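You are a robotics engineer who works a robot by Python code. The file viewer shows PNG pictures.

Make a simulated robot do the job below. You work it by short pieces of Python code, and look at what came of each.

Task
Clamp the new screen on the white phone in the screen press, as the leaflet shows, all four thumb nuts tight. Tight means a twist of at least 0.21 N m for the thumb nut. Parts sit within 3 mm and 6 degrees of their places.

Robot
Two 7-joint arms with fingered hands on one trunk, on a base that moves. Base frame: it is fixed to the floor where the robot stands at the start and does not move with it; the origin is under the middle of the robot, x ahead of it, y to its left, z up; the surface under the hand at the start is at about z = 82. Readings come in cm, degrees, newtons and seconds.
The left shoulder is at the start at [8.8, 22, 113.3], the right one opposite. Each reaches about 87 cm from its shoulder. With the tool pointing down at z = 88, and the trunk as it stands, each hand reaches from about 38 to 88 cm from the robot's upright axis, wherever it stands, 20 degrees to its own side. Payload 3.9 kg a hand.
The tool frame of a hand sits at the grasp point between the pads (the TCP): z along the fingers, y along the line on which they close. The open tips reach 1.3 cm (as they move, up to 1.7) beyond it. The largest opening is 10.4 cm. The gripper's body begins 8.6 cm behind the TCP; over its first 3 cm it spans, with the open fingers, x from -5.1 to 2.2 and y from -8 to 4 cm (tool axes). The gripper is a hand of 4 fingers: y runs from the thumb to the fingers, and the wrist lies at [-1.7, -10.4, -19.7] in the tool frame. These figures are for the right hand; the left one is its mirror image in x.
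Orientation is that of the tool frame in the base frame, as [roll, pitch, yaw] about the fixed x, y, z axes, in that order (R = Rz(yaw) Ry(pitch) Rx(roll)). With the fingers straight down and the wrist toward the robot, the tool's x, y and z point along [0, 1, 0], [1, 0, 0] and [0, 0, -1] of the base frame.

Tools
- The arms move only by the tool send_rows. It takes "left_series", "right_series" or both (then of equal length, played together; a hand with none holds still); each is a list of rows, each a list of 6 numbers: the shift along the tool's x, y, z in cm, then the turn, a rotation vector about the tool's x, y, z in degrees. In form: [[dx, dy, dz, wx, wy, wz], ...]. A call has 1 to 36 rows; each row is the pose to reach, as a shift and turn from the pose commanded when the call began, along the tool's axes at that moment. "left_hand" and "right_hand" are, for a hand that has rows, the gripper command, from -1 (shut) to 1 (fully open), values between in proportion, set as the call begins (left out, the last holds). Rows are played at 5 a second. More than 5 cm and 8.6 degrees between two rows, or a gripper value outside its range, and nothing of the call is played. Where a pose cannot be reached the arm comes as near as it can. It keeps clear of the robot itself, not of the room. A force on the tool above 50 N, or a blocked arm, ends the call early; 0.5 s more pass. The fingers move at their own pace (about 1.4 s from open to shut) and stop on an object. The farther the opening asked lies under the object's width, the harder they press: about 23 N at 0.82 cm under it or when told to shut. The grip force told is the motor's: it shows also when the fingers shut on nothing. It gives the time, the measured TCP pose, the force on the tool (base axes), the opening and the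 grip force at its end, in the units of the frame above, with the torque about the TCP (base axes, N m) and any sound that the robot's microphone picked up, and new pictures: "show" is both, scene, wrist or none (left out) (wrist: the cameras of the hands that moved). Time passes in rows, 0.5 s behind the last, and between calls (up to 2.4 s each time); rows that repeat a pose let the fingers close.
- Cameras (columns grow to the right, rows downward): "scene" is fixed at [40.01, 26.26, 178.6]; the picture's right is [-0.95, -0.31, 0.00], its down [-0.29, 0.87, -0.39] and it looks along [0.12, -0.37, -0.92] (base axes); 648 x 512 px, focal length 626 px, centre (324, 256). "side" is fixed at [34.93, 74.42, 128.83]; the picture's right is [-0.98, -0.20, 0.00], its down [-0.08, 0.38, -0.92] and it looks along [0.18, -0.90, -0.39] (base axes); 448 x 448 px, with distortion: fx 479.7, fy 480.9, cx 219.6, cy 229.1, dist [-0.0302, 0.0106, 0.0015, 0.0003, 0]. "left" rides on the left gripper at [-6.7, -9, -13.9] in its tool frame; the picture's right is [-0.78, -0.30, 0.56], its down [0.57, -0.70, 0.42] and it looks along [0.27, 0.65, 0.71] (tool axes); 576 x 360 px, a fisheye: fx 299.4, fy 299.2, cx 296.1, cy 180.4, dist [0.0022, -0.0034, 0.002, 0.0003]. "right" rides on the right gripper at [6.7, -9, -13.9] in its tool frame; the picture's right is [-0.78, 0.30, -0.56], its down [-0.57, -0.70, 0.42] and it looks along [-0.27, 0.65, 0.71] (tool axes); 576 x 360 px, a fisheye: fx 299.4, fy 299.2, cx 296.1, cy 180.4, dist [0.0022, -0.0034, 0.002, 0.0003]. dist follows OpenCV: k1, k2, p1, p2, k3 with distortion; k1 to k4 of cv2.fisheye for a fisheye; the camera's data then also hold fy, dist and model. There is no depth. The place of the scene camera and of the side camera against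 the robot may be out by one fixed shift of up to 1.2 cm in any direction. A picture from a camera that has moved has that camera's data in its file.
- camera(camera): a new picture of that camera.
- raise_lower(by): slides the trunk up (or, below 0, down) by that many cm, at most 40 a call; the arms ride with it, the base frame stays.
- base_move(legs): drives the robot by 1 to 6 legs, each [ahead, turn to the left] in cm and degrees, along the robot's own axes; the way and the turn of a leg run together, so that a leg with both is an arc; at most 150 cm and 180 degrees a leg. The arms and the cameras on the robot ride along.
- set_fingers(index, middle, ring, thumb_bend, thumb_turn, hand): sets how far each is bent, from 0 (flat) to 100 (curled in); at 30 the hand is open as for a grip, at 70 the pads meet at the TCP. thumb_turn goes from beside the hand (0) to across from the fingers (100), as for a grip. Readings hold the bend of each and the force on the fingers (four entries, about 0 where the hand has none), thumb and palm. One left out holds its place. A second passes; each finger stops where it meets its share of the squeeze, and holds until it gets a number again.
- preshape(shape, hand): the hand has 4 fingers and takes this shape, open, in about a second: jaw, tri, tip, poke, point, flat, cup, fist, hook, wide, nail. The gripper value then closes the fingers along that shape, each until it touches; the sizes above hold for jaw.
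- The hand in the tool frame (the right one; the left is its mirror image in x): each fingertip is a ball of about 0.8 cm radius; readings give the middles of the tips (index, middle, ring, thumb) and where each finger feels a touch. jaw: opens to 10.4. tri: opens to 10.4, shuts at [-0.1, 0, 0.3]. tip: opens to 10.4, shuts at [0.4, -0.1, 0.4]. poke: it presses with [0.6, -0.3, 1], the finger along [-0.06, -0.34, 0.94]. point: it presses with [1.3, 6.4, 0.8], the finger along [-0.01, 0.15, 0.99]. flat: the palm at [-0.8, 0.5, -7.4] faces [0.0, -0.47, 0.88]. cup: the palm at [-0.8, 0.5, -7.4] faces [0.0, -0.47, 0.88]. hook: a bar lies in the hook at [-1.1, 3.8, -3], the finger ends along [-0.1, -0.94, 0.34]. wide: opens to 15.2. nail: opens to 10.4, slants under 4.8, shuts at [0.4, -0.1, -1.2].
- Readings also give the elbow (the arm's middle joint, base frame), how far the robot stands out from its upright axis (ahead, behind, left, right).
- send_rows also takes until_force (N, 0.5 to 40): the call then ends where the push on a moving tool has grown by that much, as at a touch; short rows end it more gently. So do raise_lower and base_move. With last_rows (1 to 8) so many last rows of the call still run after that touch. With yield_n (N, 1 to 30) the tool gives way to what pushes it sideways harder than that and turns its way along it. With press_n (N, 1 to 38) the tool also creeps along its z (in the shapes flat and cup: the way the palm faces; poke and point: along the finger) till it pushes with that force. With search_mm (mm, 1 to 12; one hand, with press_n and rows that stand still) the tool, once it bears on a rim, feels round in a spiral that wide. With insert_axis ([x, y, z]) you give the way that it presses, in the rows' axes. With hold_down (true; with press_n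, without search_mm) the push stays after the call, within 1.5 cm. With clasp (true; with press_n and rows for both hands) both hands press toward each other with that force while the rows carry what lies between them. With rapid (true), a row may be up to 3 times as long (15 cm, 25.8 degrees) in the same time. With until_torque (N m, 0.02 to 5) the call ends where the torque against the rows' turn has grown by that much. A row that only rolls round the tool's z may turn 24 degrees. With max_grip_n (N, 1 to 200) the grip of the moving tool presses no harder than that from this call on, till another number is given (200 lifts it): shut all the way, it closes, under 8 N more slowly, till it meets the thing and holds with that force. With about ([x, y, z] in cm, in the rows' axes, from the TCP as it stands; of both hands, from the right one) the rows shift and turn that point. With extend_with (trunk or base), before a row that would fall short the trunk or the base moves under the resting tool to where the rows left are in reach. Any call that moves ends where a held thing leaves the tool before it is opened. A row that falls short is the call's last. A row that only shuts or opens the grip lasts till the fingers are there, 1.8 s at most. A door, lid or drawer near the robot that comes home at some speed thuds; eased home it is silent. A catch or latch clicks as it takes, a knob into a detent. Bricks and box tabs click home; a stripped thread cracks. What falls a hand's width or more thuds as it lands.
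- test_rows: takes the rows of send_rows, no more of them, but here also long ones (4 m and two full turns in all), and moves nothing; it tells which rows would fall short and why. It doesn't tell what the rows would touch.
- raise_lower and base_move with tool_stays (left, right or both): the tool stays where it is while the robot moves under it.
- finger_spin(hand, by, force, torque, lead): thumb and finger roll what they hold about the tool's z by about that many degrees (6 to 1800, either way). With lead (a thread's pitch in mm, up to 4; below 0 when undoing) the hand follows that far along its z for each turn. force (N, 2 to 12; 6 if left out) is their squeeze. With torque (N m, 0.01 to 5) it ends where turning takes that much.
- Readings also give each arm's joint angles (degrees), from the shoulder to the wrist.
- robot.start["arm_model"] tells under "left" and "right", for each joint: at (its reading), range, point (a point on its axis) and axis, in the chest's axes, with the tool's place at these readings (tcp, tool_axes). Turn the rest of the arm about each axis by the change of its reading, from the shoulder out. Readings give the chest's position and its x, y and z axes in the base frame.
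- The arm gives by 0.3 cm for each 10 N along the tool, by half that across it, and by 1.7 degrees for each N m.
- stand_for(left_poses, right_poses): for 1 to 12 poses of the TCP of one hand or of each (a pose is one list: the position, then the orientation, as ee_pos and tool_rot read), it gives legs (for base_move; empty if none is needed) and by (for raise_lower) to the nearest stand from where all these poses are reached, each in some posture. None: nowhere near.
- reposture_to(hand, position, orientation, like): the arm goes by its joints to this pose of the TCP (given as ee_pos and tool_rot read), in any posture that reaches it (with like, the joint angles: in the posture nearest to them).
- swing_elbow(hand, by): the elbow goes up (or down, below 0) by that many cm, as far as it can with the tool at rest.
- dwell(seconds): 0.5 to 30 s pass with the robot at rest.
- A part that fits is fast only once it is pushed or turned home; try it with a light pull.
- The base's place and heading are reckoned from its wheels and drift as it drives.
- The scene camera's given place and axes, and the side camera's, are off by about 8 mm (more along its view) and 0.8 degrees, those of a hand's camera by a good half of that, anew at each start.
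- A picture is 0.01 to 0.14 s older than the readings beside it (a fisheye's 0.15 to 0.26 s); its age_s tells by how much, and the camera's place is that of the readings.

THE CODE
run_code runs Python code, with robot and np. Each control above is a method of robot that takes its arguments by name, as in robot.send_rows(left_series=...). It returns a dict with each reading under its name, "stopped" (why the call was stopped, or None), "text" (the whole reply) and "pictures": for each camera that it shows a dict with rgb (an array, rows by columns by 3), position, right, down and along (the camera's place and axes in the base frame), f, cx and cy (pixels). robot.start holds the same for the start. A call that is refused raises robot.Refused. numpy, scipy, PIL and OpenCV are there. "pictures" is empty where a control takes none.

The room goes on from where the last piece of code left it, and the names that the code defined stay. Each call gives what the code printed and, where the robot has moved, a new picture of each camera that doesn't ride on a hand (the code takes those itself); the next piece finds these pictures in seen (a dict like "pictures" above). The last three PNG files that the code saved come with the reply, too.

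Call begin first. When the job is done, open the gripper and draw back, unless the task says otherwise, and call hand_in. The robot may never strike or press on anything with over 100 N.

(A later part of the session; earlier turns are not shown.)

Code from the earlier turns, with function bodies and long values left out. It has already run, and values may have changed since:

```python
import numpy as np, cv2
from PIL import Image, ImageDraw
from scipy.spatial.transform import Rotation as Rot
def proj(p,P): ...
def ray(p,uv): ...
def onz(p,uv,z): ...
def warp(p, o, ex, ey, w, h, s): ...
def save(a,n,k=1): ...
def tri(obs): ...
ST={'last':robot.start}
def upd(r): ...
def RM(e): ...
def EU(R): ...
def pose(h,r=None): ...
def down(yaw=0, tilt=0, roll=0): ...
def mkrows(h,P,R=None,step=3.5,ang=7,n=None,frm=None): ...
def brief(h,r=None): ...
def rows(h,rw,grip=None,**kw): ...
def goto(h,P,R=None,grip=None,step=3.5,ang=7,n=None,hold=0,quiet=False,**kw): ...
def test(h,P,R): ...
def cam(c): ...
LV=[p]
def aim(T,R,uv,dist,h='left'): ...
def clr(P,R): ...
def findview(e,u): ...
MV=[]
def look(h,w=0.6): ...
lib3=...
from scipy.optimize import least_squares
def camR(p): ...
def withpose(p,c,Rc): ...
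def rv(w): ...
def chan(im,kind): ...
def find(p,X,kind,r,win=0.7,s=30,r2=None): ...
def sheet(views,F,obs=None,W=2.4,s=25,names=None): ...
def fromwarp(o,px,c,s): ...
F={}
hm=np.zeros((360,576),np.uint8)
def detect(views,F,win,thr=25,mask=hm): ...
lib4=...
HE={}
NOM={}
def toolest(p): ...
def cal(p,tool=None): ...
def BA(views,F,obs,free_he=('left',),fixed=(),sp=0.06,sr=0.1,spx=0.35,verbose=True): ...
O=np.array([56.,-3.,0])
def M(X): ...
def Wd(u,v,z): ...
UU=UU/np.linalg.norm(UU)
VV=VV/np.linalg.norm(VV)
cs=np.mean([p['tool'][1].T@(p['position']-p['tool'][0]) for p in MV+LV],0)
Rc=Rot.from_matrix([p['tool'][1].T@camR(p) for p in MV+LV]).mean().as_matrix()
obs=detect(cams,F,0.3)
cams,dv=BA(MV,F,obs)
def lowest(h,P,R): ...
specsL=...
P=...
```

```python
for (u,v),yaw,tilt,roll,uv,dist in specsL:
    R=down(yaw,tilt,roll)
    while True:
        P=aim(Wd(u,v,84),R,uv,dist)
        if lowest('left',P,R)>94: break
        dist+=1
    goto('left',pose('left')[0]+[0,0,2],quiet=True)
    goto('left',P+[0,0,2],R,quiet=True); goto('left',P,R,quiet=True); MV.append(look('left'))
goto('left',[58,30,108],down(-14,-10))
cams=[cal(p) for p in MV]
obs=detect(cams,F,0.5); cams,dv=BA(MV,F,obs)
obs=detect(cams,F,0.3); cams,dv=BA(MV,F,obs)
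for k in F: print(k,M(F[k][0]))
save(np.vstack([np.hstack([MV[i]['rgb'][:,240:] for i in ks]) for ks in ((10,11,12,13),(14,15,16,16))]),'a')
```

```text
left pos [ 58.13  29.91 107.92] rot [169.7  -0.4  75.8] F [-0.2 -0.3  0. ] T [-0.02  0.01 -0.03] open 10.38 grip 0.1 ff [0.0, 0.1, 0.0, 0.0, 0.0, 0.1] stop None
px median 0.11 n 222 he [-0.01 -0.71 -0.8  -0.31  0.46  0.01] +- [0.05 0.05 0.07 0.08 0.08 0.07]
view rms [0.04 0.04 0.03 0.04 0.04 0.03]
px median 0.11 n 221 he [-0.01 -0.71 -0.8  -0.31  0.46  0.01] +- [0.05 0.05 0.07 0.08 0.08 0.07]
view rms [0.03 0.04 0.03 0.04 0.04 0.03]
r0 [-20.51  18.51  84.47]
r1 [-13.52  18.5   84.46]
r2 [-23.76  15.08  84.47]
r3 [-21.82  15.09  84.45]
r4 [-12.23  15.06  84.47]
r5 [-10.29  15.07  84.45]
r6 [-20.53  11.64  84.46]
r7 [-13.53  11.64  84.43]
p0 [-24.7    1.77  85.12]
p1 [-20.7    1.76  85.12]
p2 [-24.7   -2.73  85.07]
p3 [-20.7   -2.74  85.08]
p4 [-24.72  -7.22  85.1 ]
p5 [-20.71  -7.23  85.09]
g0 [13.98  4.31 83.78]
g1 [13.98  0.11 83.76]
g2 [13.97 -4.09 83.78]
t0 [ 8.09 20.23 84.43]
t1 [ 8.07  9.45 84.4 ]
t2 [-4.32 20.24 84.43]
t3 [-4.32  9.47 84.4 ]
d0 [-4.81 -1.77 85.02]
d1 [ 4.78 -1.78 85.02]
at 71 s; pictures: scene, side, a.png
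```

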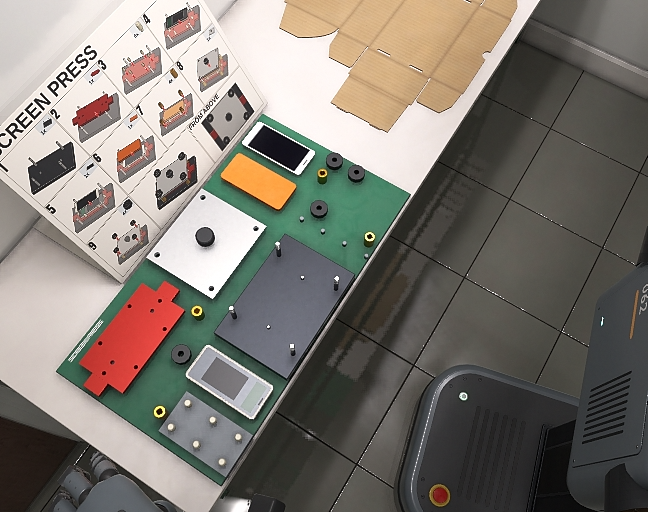

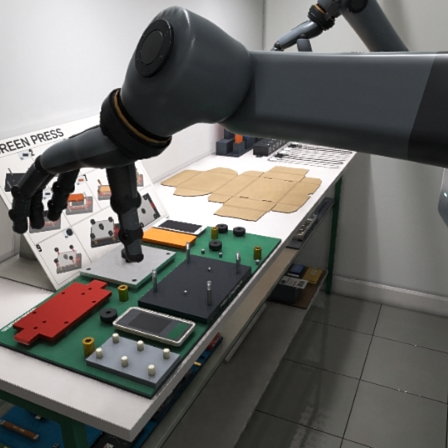

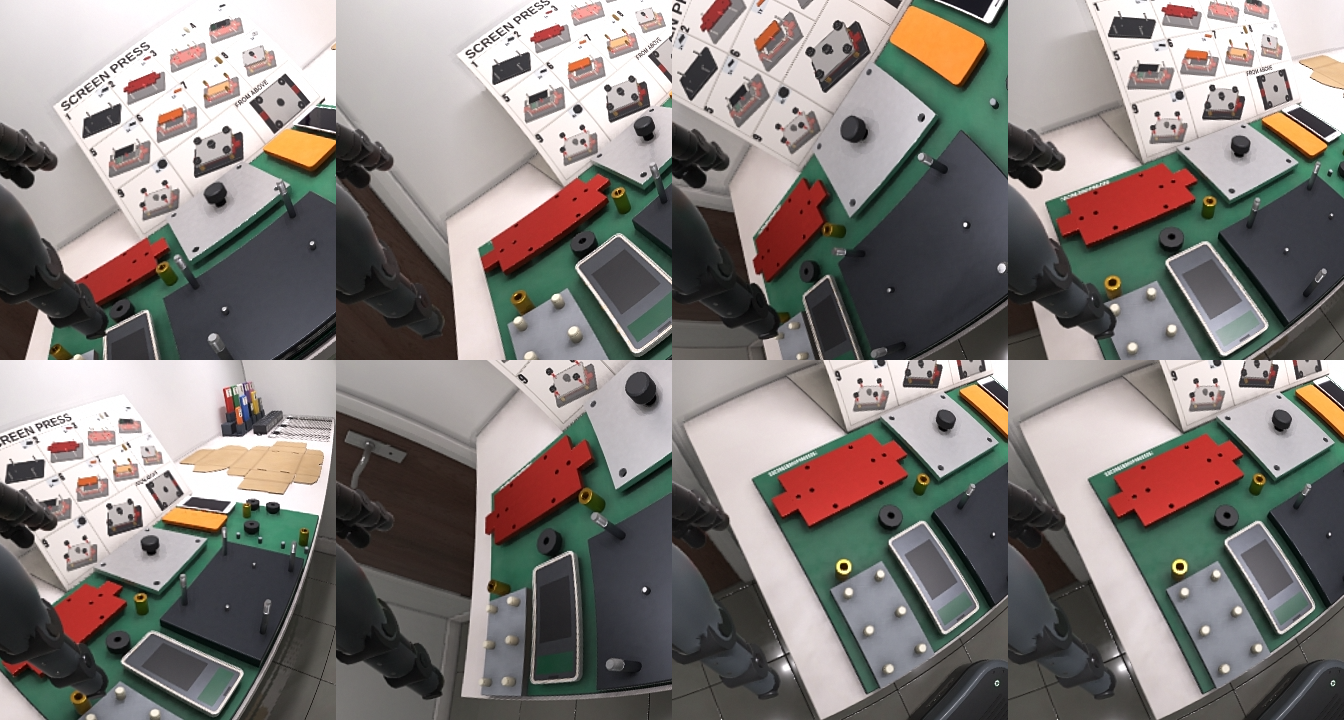

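```python
PARKL=(np.array([46.,44,110]),down(10,-10)); PARKR=(np.array([42.,-45,112]),down(-10,-10))
goto('left',*PARKL)
specsR=[((8,6),-14,0,0,(455,215),30),((-6,6),-14,0,0,(455,215),32),((4,2),30,0,0,(455,215),32),((8,4),-45,0,0,(455,215),32),((2,6),-14,-40,0,(470,260),32),((2,8),0,-10,-30,(455,215),32),((4,8),-14,-10,25,(455,215),34),((18,4),-14,10,0,(455,215),30),((20,14),-14,-5,0,(455,215),30),((-8,10),20,-15,0,(455,215),34)]
PR=[]
for (u,v),yaw,tilt,roll,uv,dist in specsR:
    R=down(yaw,tilt,roll)
    while True:
        P=aim(Wd(u,v,84),R,uv,dist,'right')
        if lowest('right',P,R)>94: break
        dist+=1
    PR.append((P,R))
    print(P,round(clr(P,R),1),round(lowest('right',P,R),1),test('right',P,R)[:150].replace('\n',' '))
```

```text
left pos [ 45.98  44.07 110.07] rot [170.4   0.1  99.9] F [ 0.3 -0.9 -0.8] T [ 0.01 -0.02 -0.01] open 10.38 grip 0.1 ff [0.0, 0.1, 0.1, 0.1, 0.0, 0.2] stop None
[ 56.73 -21.37  98.26] 17.0 97.1 every row is in reach right fingertips at the last pose, as now bent (base frame): [[62.8, -21.6, 97.9], [62.3, -23.9, 97.8], [61.8, -26.2, 98.2], [51
[ 59.33  -7.8  100.14] 18.5 98.9 every row is in reach right fingertips at the last pose, as now bent (base frame): [[65.5, -8.1, 99.8], [65.0, -10.3, 99.7], [64.4, -12.7, 100.1], [53
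[ 60.6  -16.71 100.14] 16.0 98.9 every row is in reach right fingertips at the last pose, as now bent (base frame): [[65.2, -12.7, 99.8], [66.4, -14.7, 99.7], [67.6, -16.8, 100.1], [5
[ 49.91 -17.6  100.14] 23.1 98.9 every row is in reach right fingertips at the last pose, as now bent (base frame): [[55.0, -20.9, 99.8], [53.4, -22.6, 99.7], [51.7, -24.3, 100.1], [4
[ 49.81 -12.54  99.93] 28.9 94.6 right hand would fall short: row 3, 4, 5, 6, 7 (row 3: joint 4 at its end (1 is at the shoulder); short by 4.9 cm and 6.0 degrees; another posture of 
[ 58.48  -7.32 102.36] 20.5 98.9 every row is in reach right fingertips at the last pose, as now bent (base frame): [[64.6, -6.5, 102.5], [64.5, -8.5, 103.5], [64.2, -10.4, 105.1], [5
[ 52.35 -25.43  98.45] 20.0 94.1 every row is in reach right fingertips at the last pose, as now bent (base frame): [[58.3, -25.6, 99.7], [58.1, -27.7, 98.6], [57.6, -30.0, 98.0], [46
[ 54.85 -31.22  98.2 ] 16.2 95.7 every row is in reach right fingertips at the last pose, as now bent (base frame): [[60.8, -31.5, 96.8], [60.3, -33.7, 96.7], [59.8, -36.0, 97.1], [49
[ 60.48 -34.62  98.13] 11.3 96.3 every row is in reach right fingertips at the last pose, as now bent (base frame): [[66.5, -34.9, 98.3], [66.1, -37.2, 98.2], [65.4, -39.5, 98.6], [54
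[ 64.65  -9.39 100.82] 14.9 97.9 every row is in reach right fingertips at the last pose, as now bent (base frame): [[69.8, -6.3, 102.0], [70.7, -8.4, 101.9], [71.4, -10.7, 102.3], [5
at 73 s; pictures: scene, side
```

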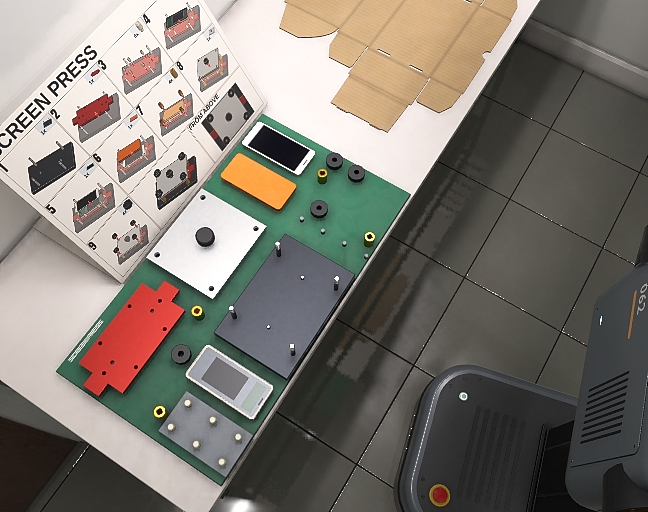

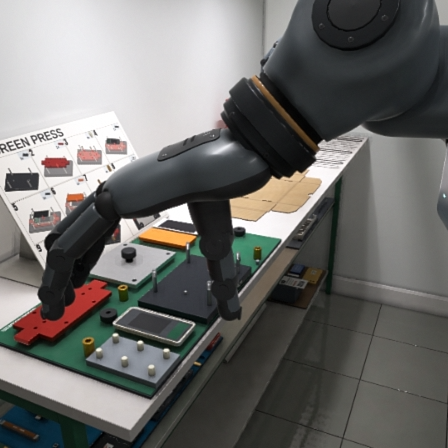

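```python
SC0=cam('scene')
PR[4]=(PR[4][0]+[9,0,1],down(-14,-35))
RV=[]
for P,R in PR:
    goto('right',pose('right')[0]+[0,0,2],quiet=True)
    goto('right',P+[0,0,2],R,quiet=True); goto('right',P,R,quiet=True); RV.append(look('right'))
goto('right',*PARKR)
SD0=cam('side')
cs=np.mean([p['tool'][1].T@(p['position']-p['tool'][0]) for p in RV],0)
Rc=Rot.from_matrix([p['tool'][1].T@camR(p) for p in RV]).mean().as_matrix()
NOM['right']=(cs,Rc); HE['right']=NOM['right']; print(cs)
hmR=np.zeros_like(hm); hmR[:,17:]=hm[:,::-1][:,:-17]
HM={'left':hm,'right':hmR}
def detect(views,F,win,thr=18):
    obs={}
    for vi,p in enumerate(views):
        mask=HM.get(p.get('hand'))
        for k,(X,kind,r) in F.items():
            o=find(p,X,kind,r,win)
            if o is None or o[1]<thr: continue
            u,v=o[0]
            if mask is not None and (not(3<u<572 and 3<v<356) or mask[int(v),int(u)]): continue
            obs[vi,k]=o[0]
    return obs
cr=[cal(p) for p in RV]
ob=detect(cr,F,0.9); cr,dv=BA(RV,F,ob,('right',),fixed=list(F))
ob=detect(cr,F,0.4); cr,dv=BA(RV,F,ob,('right',),fixed=list(F)); print(dv)
save(sheet(cr,F,ob),'a')
```

```text
>> right hand out of reach, approached as far as the arm can: row 3 (row 3: joint 1, 2 at its end (1 is at the shoulder); short by 1.1 cm and 0.0 degrees)
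  >> right hand out of reach, approached as far as the arm can: row 1 (row 1: joint 1, 2 at its end (1 is at the shoulder); short by 3.2 cm and 0.0 degrees)
  >> right hand out of reach, approached as far as the arm can: row 5 (row 5: joint 1, 2 at its end (1 is at the shoulder); short by 0.9 cm and 3.0 degrees)
  >> right hand out of reach, approached as far as the arm can: row 1 (row 1: joint 1, 2 at its end (1 is at the shoulder); short by 0.9 cm and 3.0 degrees)
  >> right hand out of reach, approached as far as the arm can: row 1 (row 1: joint 1, 2 at its end (1 is at the shoulder); short by 0.7 cm and 3.0 degrees)
  >> right hand out of reach, approached as far as the arm can: row 1 (row 1: joint 1, 2 at its end (1 is at the shoulder); short by 1.4 cm and 6.0 degrees)
  >> right hand out of reach, approached as far as the arm can: row 8 (row 8: joint 1, 2 at its end (1 is at the shoulder); short by 2.0 cm and 3.0 degrees)
  >> right hand out of reach, approached as far as the arm can: row 1 (row 1: joint 1, 2 at its end (1 is at the shoulder); short by 2.7 cm and 3.0 degrees)
right pos [ 41.78 -44.9  111.79] rot [169.6  -0.6  80.3] F [ 1.2  0.4 -0.6] T [ 0.01  0.01 -0.01] open 10.36 grip 0.1 ff [0.1, 0.1, 0.0, 0.1, 0.0, 0.1] stop None
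[  6.65  -8.99 -13.98]
px median 0.16 n 115 he [-0.3   0.75  0.25 -0.49  0.14 -0.07] +- [0.04 0.04 0.03 0.06 0.07 0.05]
view rms [0.04 0.04 0.03 0.03 0.03 0.03]
px median 0.12 n 118 he [-0.25  0.73  0.26 -0.5   0.24 -0.08] +- [0.04 0.04 0.03 0.06 0.07 0.05]
view rms [0.04 0.04 0.03 0.03 0.04 0.03]
[[-0.03  0.01  0.02 -0.01  0.05 -0.02]
 [-0.02 -0.06  0.07 -0.03  0.01 -0.02]
 [ 0.04  0.08 -0.   -0.05 -0.03  0.01]
 [-0.1  -0.02 -0.01  0.06 -0.07  0.02]
 [ 0.04  0.04 -0.05  0.03  0.02  0.01]
 [-0.03  0.01 -0.    0.03  0.03 -0.02]
 [ 0.04  0.04  0.01  0.01  0.    0.04]
 [-0.01  0.02  0.01  0.02  0.   -0.03]
 [ 0.03 -0.07 -0.02 -0.03 -0.06  0.05]
 [-0.01  0.06  0.01 -0.01  0.06 -0.02]]
at 112 s; pictures: scene, side, a.png
```

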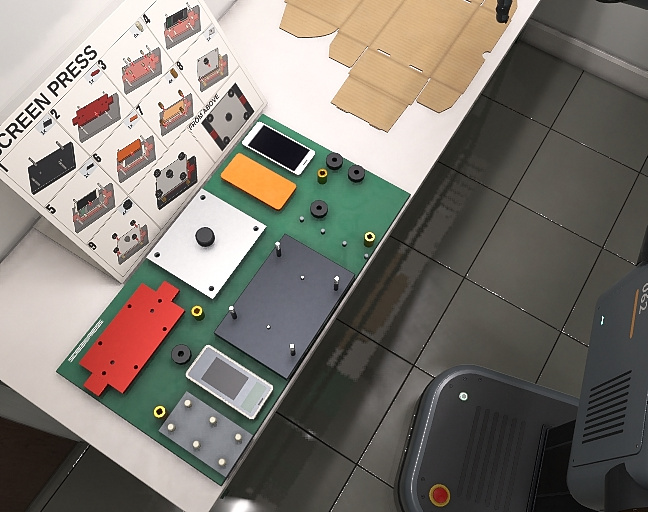

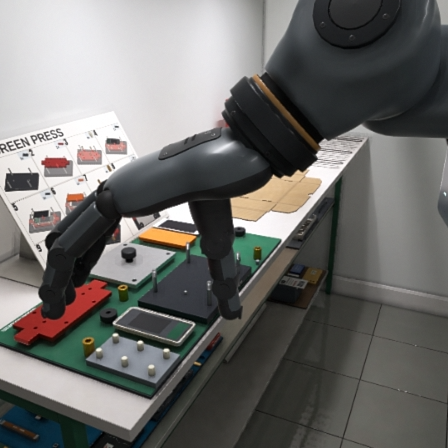

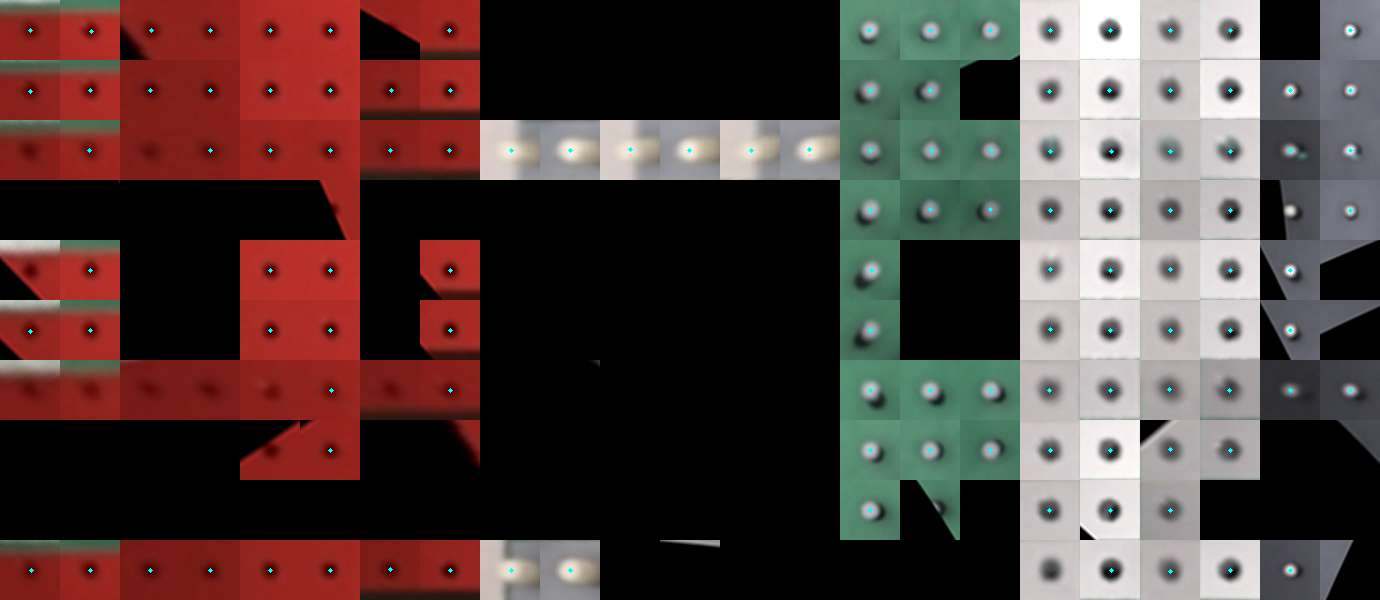

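```python
print(ST['last']['right_joint angles'],ST['last']['right_elbow'],ST['last']['left_joint angles'],ST['last']['chest position'])
AV=MV+RV
cams=[cal(p) for p in AV]; obs=detect(cams,F,0.3); cams,dv=BA(AV,F,obs,('left','right'))
def pnp(p,F,wins=(1.3,0.5,0.3),thr=12,skip=()):
    q=dict(p)
    for w in wins:
        ob={k:uv for (v,k),uv in detect([q],{k:F[k] for k in F if k not in skip},w,thr).items()}
        X=np.array([F[k][0] for k in ob]); U=np.array(list(ob.values()))
        f=lambda x:withpose(p,p['position']+x[:3],camR(p)@rv(x[3:]))
        s=least_squares(lambda x:np.r_[((proj(f(x),X)-U)/0.3).ravel(),x[:3]/1.2,x[3:]/0.8],np.zeros(6),loss='cauchy' if w<1 else 'soft_l1')
        q=f(s.x)
    print(len(ob),np.median(np.linalg.norm(proj(q,X)-U,axis=1)).round(2),s.x); return q
SC=pnp(SC0,F)
for k in F: print(k,M(F[k][0]),end='; ')
def grid(p,u,v,z,w,h,s,step=1):
    im=Image.fromarray(warp(p,Wd(u,v,z),UU,-VV,w,h,s)); d=ImageDraw.Draw(im)
    for a in np.arange(np.ceil((u-w/2)/step)*step,u+w/2,step):
        for b in np.arange(np.ceil((v-h/2)/step)*step,v+h/2,step):
            x=(a-u+w/2)*s; y=(v+h/2-b)*s; d.point([(x,y),(x+1,y),(x-1,y),(x,y+1),(x,y-1)],fill=(0,255,255))
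        d.text(((a-u+w/2)*s+2,0),'%g'%round(a,2),fill=(255,0,255))
    for b in np.arange(np.ceil((v-h/2)/step)*step,v+h/2,step): d.text((0,(v+h/2-b)*s+1),'%g'%round(b,2),fill=(255,0,255))
    return np.array(im)
save(grid(SC,0,7,84.4,62,36,22,2),'a')
save(cams[11]['rgb'][130:,330:],'b',4); save(cams[10]['rgb'][100:,330:],'c',4)
```

```text
[-42.4, 75.7, 69.4, 135.4, 80.2, -75.2, 34.1] [-1.97, -49.92, 111.11] [82.8, 137.1, -74.7, 137.2, 88.0, -48.5, 39.3] [0.06, -0.06, 113.03]
px median 0.11 n 342 he [-0.03 -0.69 -0.79 -0.3   0.47  0.01 -0.28  0.75  0.27 -0.5   0.22 -0.09] +- [0.05 0.05 0.06 0.07 0.07 0.06 0.05 0.06 0.06 0.09 0.09 0.07]
view rms [0.04 0.04 0.03 0.03 0.04 0.03]
7 0.74 [ 0.11  0.35  0.61  0.12  0.23 -0.13]
r0 [-20.48  18.53  84.46]; r1 [-13.5   18.52  84.46]; r2 [-23.74  15.11  84.46]; r3 [-21.8   15.11  84.45]; r4 [-12.2   15.09  84.46]; r5 [-10.26  15.09  84.45]; r6 [-20.5   11.67  84.45]; r7 [-13.51  11.66  84.44]; p0 [-24.67   1.8   85.1 ]; p1 [-20.67   1.78  85.12]; p2 [-24.68  -2.7   85.07]; p3 [-20.68  -2.71  85.09]; p4 [-24.69  -7.19  85.09]; p5 [-20.69  -7.2   85.1 ]; g0 [14.01  4.33 83.76]; g1 [14.01  0.13 83.75]; g2 [14.01 -4.07 83.75]; t0 [ 8.1  20.23 84.45]; t1 [ 8.09  9.47 84.4 ]; t2 [-4.29 20.27 84.43]; t3 [-4.3   9.49 84.4 ]; d0 [-4.79 -1.74 85.01]; d1 [ 4.8  -1.76 85.01];
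at 112 s; pictures: a.png, b.png, c.png
```

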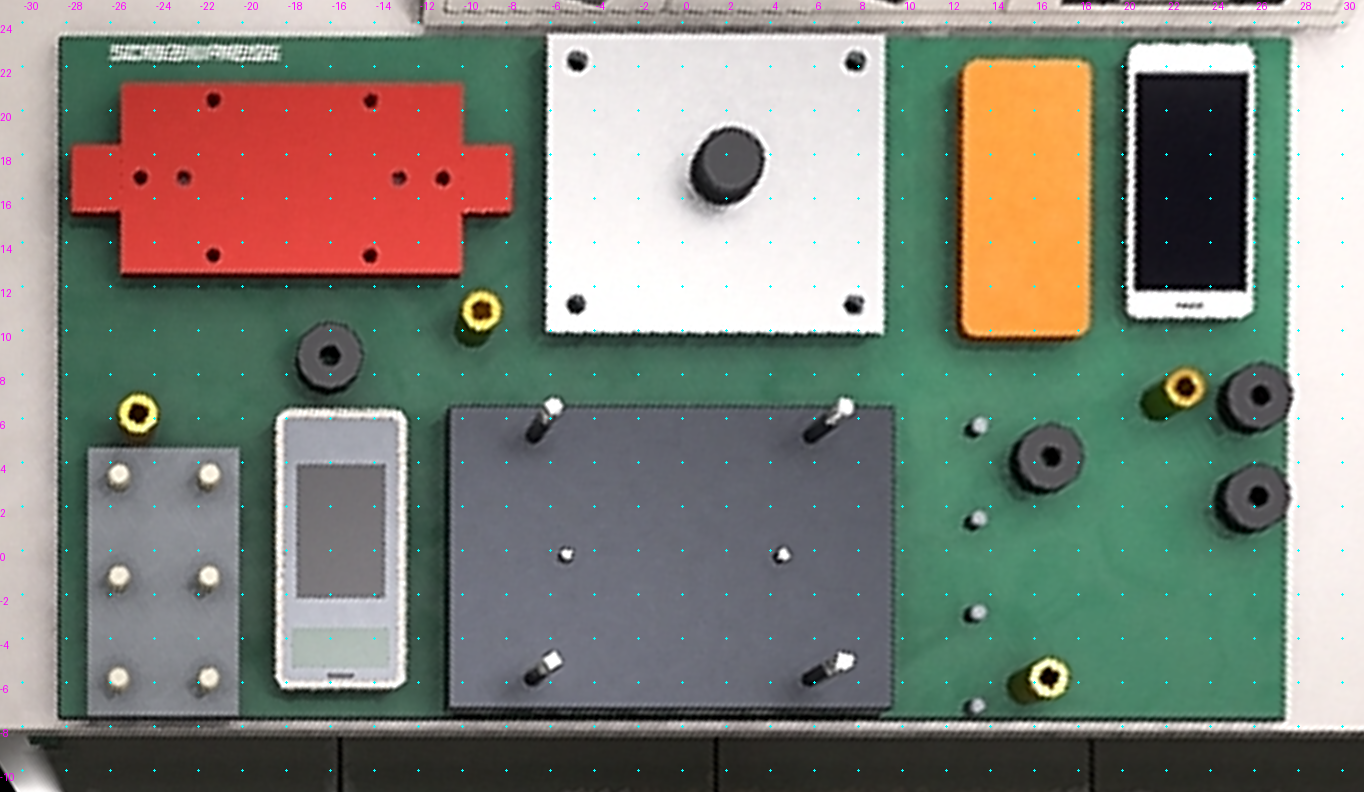

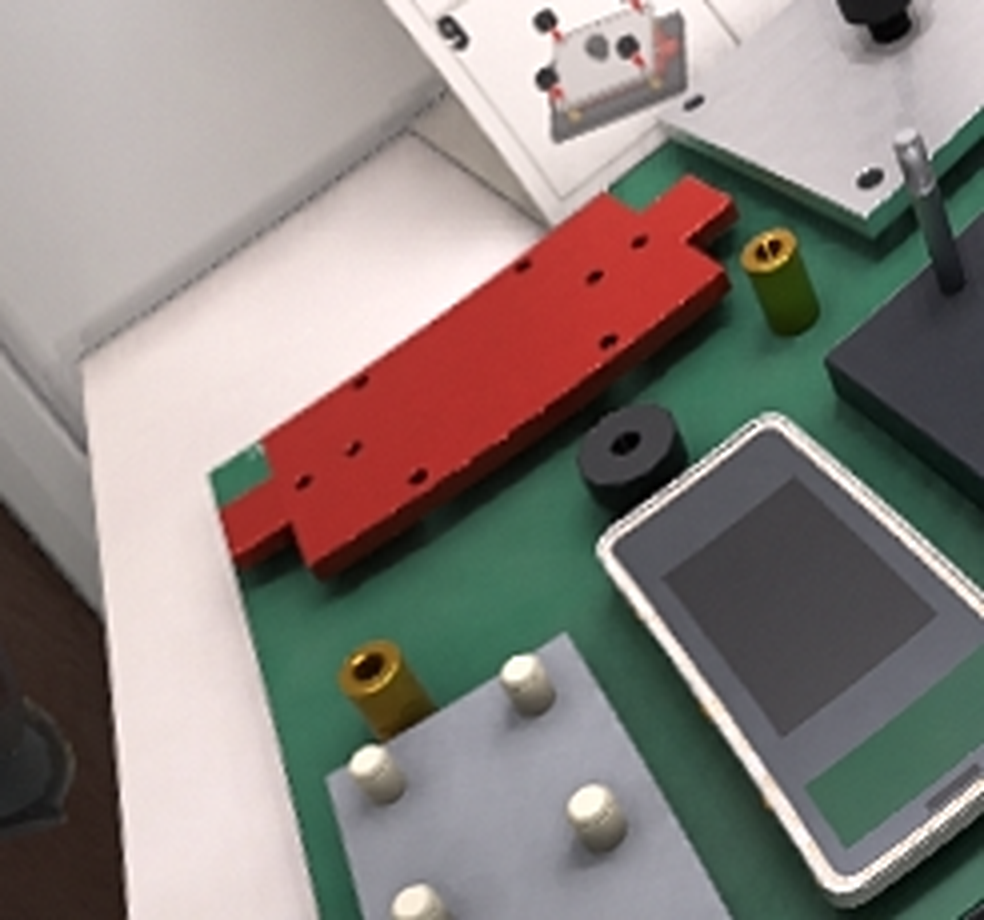

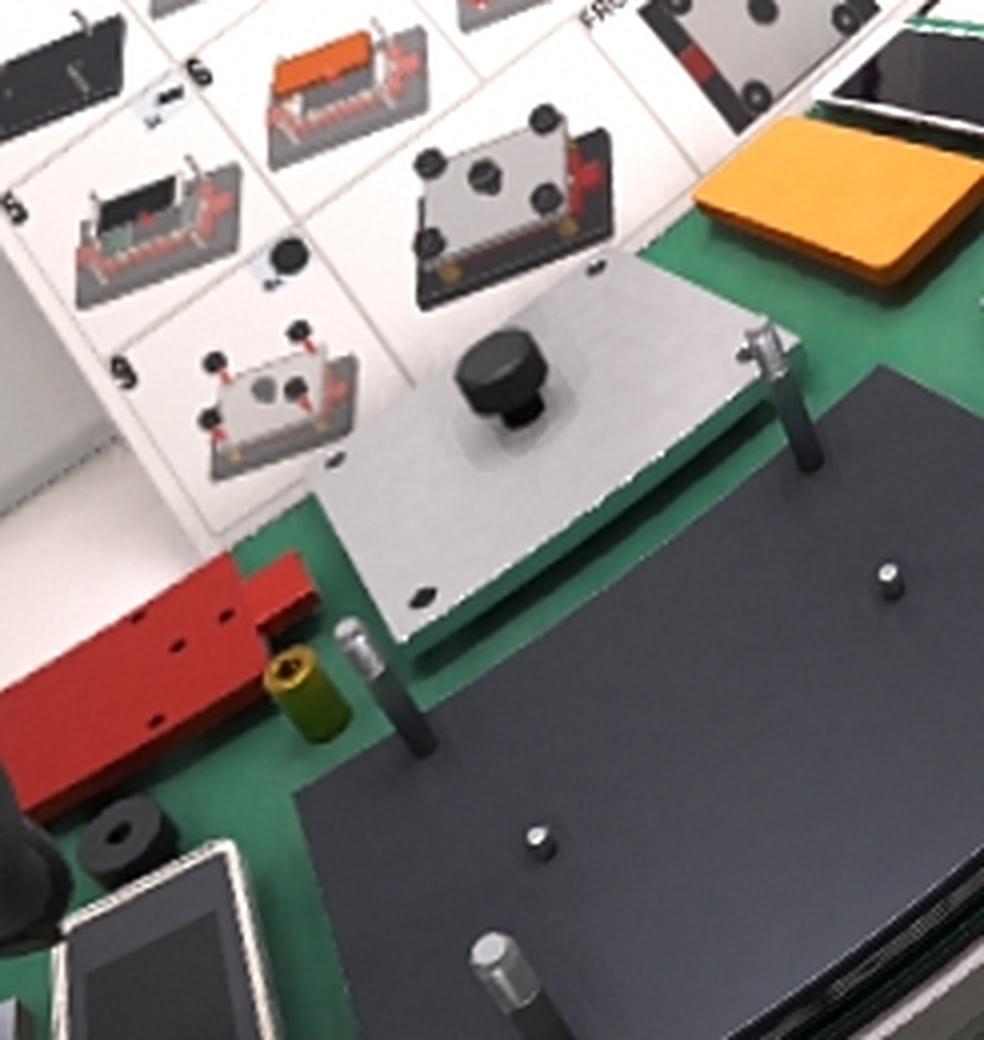

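```python
man={'r2':(140,177),'r5':(443,178),'r0':(213,100),'r7':(370,255),'t0':(856,61),'t1':(854,304),'t2':(577,61),'t3':(576,304),'g0':(980,425),'g2':(977,612),'d0':(567,553),'d1':(783,553),'p4':(118,677),'p1':(209,473)}
def g2uv(px): return proj(SC_old,Wd(px[0]/22-31,25-px[1]/22,84.4))
SC_old=SC
X=np.array([F[k][0] for k in man]); U=np.array([g2uv(v) for v in man.values()])
f=lambda x:withpose(SC0,SC0['position']+x[:3],camR(SC0)@rv(x[3:]))
s=least_squares(lambda x:np.r_[((proj(f(x),X)-U)/0.4).ravel(),x[:3]/1.2,x[3:]/0.8],np.zeros(6)); print(s.x)
SC=pnp(f(s.x),F,wins=(0.4,0.3))
G={}
for i,px in enumerate([(138,413),(482,310),(1185,386),(1049,677)]): G['s%d'%i]=[onz(SC,g2uv(px),85.6),'dark',0.36]
for i,px in enumerate([(330,354),(1051,456),(1260,395),(1258,495)]): G['n%d'%i]=[onz(SC,g2uv(px),84.3),'dark',0.36]
for i,px in enumerate([(554,406),(846,406),(553,660),(845,660)]): G['b%d'%i]=[onz(SC,g2uv(px),88.6),'bright',0.25]
G['k']=[onz(SC,g2uv((732,158)),86.6),'dark',1.3]
for k in G: print(k,M(G[k][0]))
save(sheet(cams[:17],G,W=4,s=20),'a')
```

```text
[-0.02 -0.69 -0.7  -0.33  0.75 -0.4 ]
23 0.08 [ 0.21  0.05  0.05 -0.01  0.12 -0.01]
s0 [-23.82   4.33  85.6 ]
s1 [-8.67  8.85 85.6 ]
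s2 [22.32  5.51 85.6 ]
s3 [16.41 -7.28 85.6 ]
n0 [-15.24   7.33  84.3 ]
n1 [17.01  2.79 84.3 ]
n2 [26.33  5.5  84.3 ]
n3 [26.28  1.05 84.3 ]
b0 [-6.09  3.77 88.6 ]
b1 [ 6.36  3.77 88.6 ]
b2 [-6.1  -7.04 88.6 ]
b3 [ 6.38 -7.04 88.6 ]
k [ 2.03 15.09 86.6 ]
at 112 s; pictures: a.png
```

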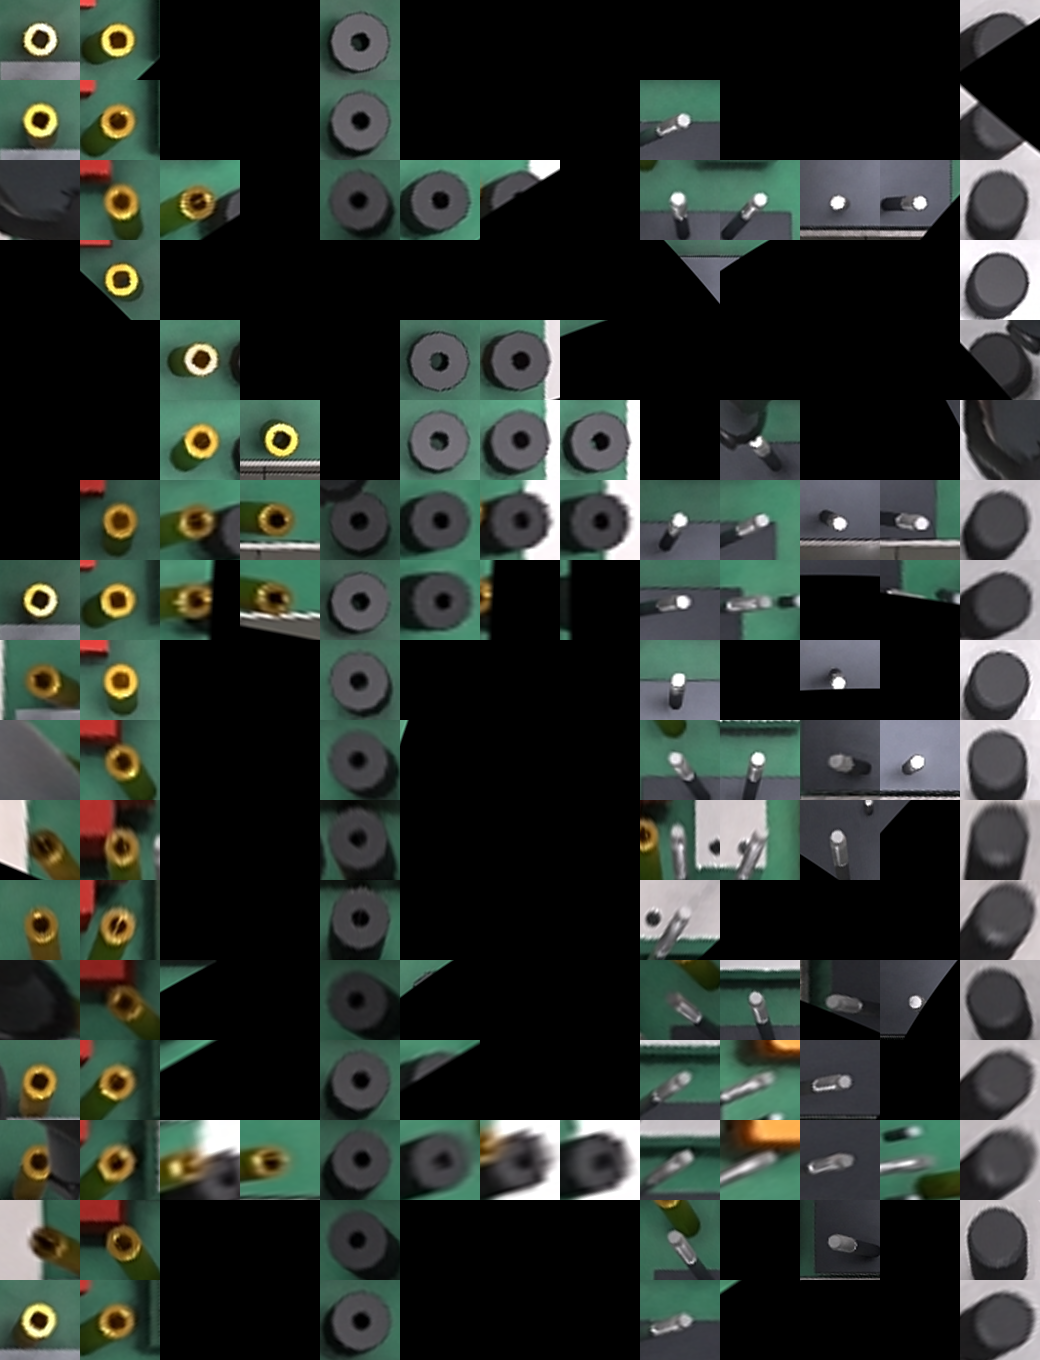

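```python
def refine(G,views,wins=(0.4,0.25),thr=12,maxang=50):
    for w in wins:
        ob=detect(views,G,w,thr)
        for k in G:
            o=[(views[v],uv) for (v,kk),uv in ob.items() if kk==k and -ray(views[v],uv)[2]>np.cos(np.radians(maxang))]
            if len(o)<2: print(k,'few'); continue
            s=least_squares(lambda X:np.concatenate([proj(p,X)-uv for p,uv in o])/0.3,G[k][0],loss='cauchy')
            G[k][0]=s.x
            if w==wins[-1]: print(k,M(s.x),len(o),(np.median(abs(s.fun))*0.3).round(2))
refine({k:G[k] for k in G if k!='k'},cams+[SC])
def vgrid(p,u,v,z,w,h,s,axis=None,step=0.5):
    X=Wd(u,v,z)
    if axis is None:
        d=X-p['position']; axis=np.array([d[1],-d[0],0]); axis/=np.linalg.norm(axis)
    im=Image.fromarray(warp(p,X,axis,[0,0,-1],w,h,s)); d=ImageDraw.Draw(im)
    for b in np.arange(np.ceil((z-h/2)/step)*step,z+h/2,step):
        y=(z+h/2-b)*s
        for a in np.arange(-(w/2//step)*step,w/2,step):
            x=(a+w/2)*s; d.point([(x,y),(x+1,y),(x-1,y)],fill=(0,255,255))
        d.text((0,y-5),'%g'%round(b,2),fill=(255,0,255))
    return np.array(im)
def at(k): return M((G if k in G else F)[k][0])[:2]
row=[vgrid(cams[vi],*at(k),86,4,8,60) for vi,k in [(11,'b0'),(10,'d0'),(11,'s1'),(11,'n0'),(11,'p1'),(10,'k')]]
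save(np.hstack(row),'a')
save(grid(SC,0,7,84.4,62,36,22,2),'b')
```

```text
s0 [-23.83   4.4   85.34] 9 0.1
s1 [-8.65  8.92 85.32] 19 0.06
s2 [22.45  5.56 85.33] 8 0.12
s3 [16.5  -7.28 85.36] 5 0.1
n0 [-15.26   7.24  84.47] 15 0.06
n1 [16.92  2.75 84.48] 11 0.26
n2 [26.33  5.52 84.35] 6 0.13
n3 [26.29  1.01 84.32] 5 0.05
b0 [-6.19  3.66 89.  ] 15 0.18
b1 [ 6.21  3.65 88.99] 15 0.11
b2 [-6.22 -7.15 89.01] 10 0.1
b3 [ 6.21 -7.18 88.98] 9 0.17
at 112 s; pictures: a.png, b.png
```

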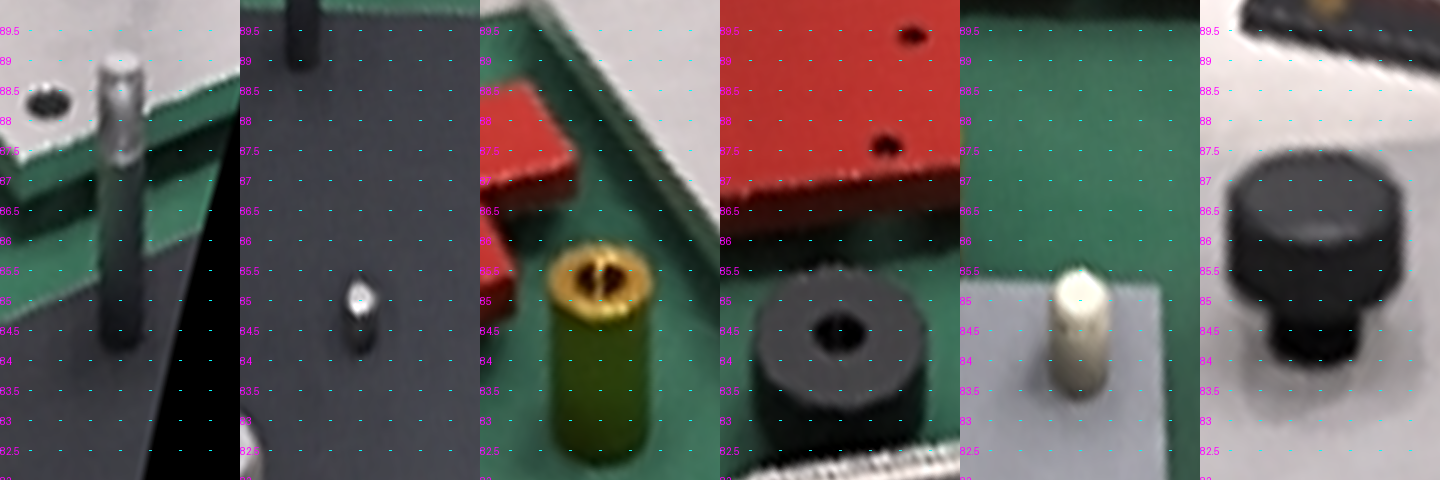

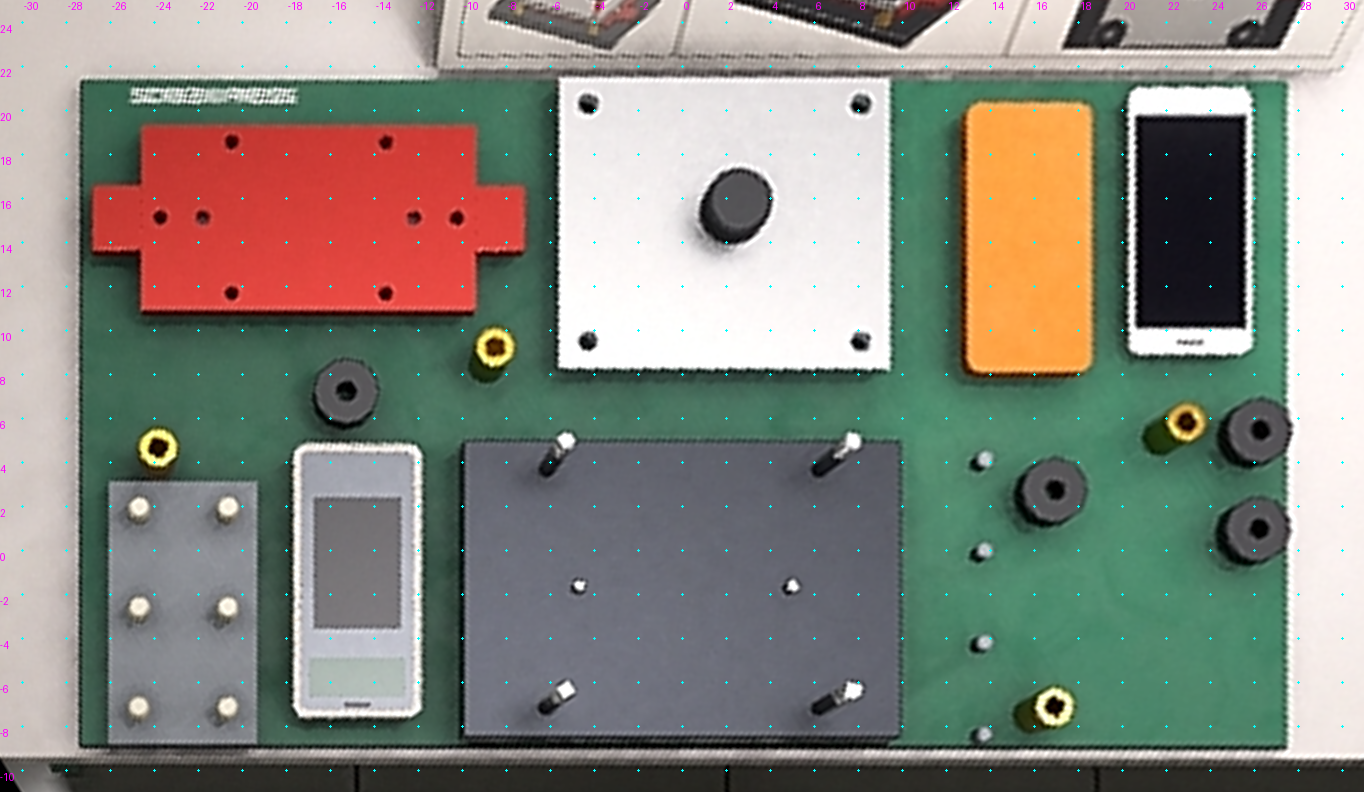

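```python
Q0={h:robot.start[h+'_joint angles'] for h in('left','right')}
def repo(h,P,R,like=None):
    kw={} if like is None else {'like':[float(x) for x in like]}
    r=upd(robot.reposture_to(hand=h,position=[float(x) for x in P],orientation=[float(x) for x in EU(R)],**kw)); brief(h); print(r[h+'_joint angles'],r[h+'_elbow']); return r
repo('right',[56,-26,108],down(0),Q0['right'])
repo('left',[56,28,108],down(0),Q0['left'])
YAW=np.degrees(np.arctan2(VV[1],VV[0])); print(YAW)
for h,name,uv,yaw in [('left','red',(-17,15.1),0),('left','base',(0,-1.75),0),('right','base',(0,-1.75),0),('left','phone',(-14.8,-1.4),90),('right','phone',(-14.8,-1.4),90),('right','screen',(23.1,15),90),('left','screen',(23.1,15),90),('right','pad',(15.7,14.3),90),('left','top',(1.9,14.9),0),('left','nut',(26.3,1),-40)]:
    print(h,name,test(h,Wd(*uv,85),down(YAW+yaw))[:260].split('\n')[0])
```

```text
right pos [ 56.08 -26.01 107.9 ] rot [179.9  -0.1  89.9] F [ 0.2 -0.7  0.3] T [-0.01  0.02  0.01] open 10.36 grip 0.1 ff [0.1, 0.0, 0.0, 0.1, 0.0, 0.1] stop None
[42.6, 71.7, -16.6, 123.4, 65.3, -92.2, 48.6] [22.39, -47.43, 109.98]
left pos [ 56.01  28.1  107.83] rot [179.9  -0.1  90.1] F [0.1 0.6 0.8] T [ 0.    0.   -0.02] open 10.38 grip 0.0 ff [0.1, 0.1, 0.1, 0.0, 0.1, 0.0] stop None
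[42.0, 79.3, -17.6, 123.0, 70.5, -86.6, 47.7] [20.37, 48.62, 112.23]
-13.59156043839388
left red every row is in reach
left base every row is in reach
right base every row is in reach
left phone every row is in reach
right phone every row is in reach
right screen every row is in reach
left screen left hand would fall short: row 8, 9, 10, 11 (row 8: the arm would meet the other arm; short by 1.3 cm and 2.0 degrees; no clear posture reaches the last pose from here; with extend_with the robot looks for a place from which the rows are in reach)
right pad every row is in reach
left top every row is in reach
left nut every row is in reach
at 118 s; pictures: scene, side
```

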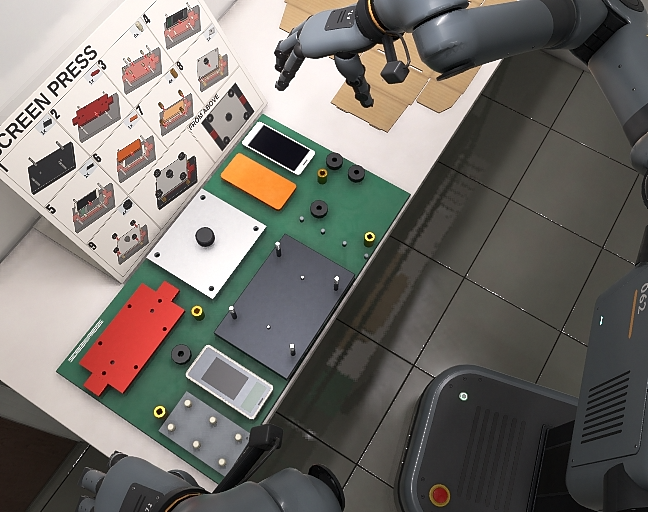

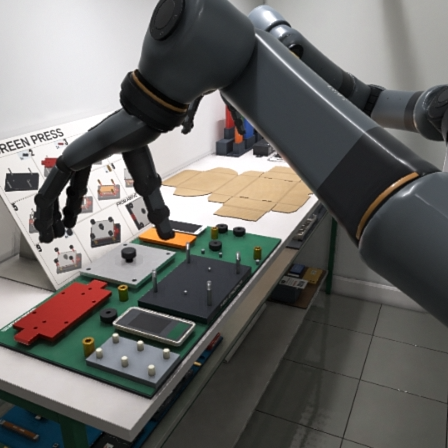

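```python
goto('left',[50,40,112],down(18))
def grip(h,g,n=1,**kw): return rows(h,[[0,0,0,0,0,0]]*n,g,**kw)
def shape(h,s): return upd(robot.preshape(shape=s,hand=h))
ims=[];TT={}
for s,gs in [('tri',(0.7,0.2,-0.4)),('tip',(0.2,-0.4,-0.7)),('nail',(0.2,-0.1,-0.4,-0.7,-0.85))]:
    shape('left',s)
    for g in gs:
        r=grip('left',g,3); print(s,g,r['left_opening'],r['left_fingertips'],r['left_bend']); TT[s,g]=r['left_fingertips']
        p=cam('side'); t,R=pose('left')
        ims.append(warp(p,t-R[:,2]*2,-R[:,1],R[:,2],13,10,26))
ims.append(ims[-1]*0)
save(np.vstack([np.hstack(ims[i:i+4]) for i in (0,4,8)]),'a')
save(cam('left')['rgb'],'b',2)
```

```text
left pos [ 50.08  39.95 112.07] rot [-179.9   -0.1  107.8] F [-0.2  0.7  0.4] T [-0.03  0.    0.  ] open 10.38 grip 0.0 ff [0.1, 0.1, 0.0, 0.0, 0.1, 0.0] stop None
tri 0.7 8.97 [[-1.22, 5.17, 0.42], [1.1, 5.3, 0.44], [3.04, -0.63, -5.4], [0.03, -5.32, 0.36]] [36.0, 36.0, 95.0, 35.0, 98.0]
tri 0.2 6.23 [[-1.0, 3.87, 0.38], [1.1, 3.88, 0.43], [3.04, -0.63, -5.4], [-0.04, -3.99, 0.35]] [46.0, 46.0, 95.0, 46.0, 99.0]
tri -0.4 3.09 [[-0.88, 2.25, 0.4], [1.13, 2.34, 0.43], [3.04, -0.63, -5.4], [-0.08, -2.39, 0.25]] [58.0, 58.0, 95.0, 58.0, 100.0]
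tip 0.2 6.5 [[-0.94, 3.73, 0.41], [1.09, -0.31, -4.6], [3.04, -0.63, -5.4], [-0.01, -3.94, 0.3]] [47.0, 93.0, 95.0, 43.0, 99.0]
tip -0.4 3.14 [[-0.87, 2.19, 0.39], [1.09, -0.31, -4.6], [3.04, -0.63, -5.4], [0.03, -2.4, 0.33]] [59.0, 93.0, 95.0, 58.0, 100.0]
tip -0.7 1.34 [[-0.78, 1.47, 0.43], [1.09, -0.31, -4.6], [3.04, -0.63, -5.4], [-0.05, -1.72, 0.34]] [64.0, 93.0, 95.0, 65.0, 100.0]
nail 0.2 6.27 [[-1.02, 3.83, -0.23], [1.09, -0.31, -4.6], [3.04, -0.63, -5.4], [-0.1, -4.04, -0.26]] [50.0, 93.0, 95.0, 40.0, 100.0]
nail -0.1 4.65 [[-1.02, 2.99, -1.18], [1.09, -0.31, -4.6], [3.04, -0.63, -5.4], [0.03, -3.19, -1.33]] [61.0, 93.0, 95.0, 40.0, 100.0]
nail -0.4 3.1 [[-1.0, 2.32, -1.17], [1.09, -0.31, -4.6], [3.04, -0.63, -5.4], [-0.12, -2.37, -1.33]] [70.0, 93.0, 95.0, 50.0, 100.0]
nail -0.7 1.57 [[-0.87, 1.45, -1.18], [1.05, -0.42, -4.53], [3.04, -0.63, -5.4], [-0.09, -1.65, -1.29]] [73.0, 93.0, 95.0, 50.0, 100.0]
nail -0.85 0.68 [[-0.81, 0.98, -1.23], [1.06, -0.29, -4.56], [3.04, -0.63, -5.4], [-0.1, -1.2, -1.35]] [74.0, 93.0, 95.0, 50.0, 100.0]
at 141 s; pictures: scene, side, a.png, b.png
```

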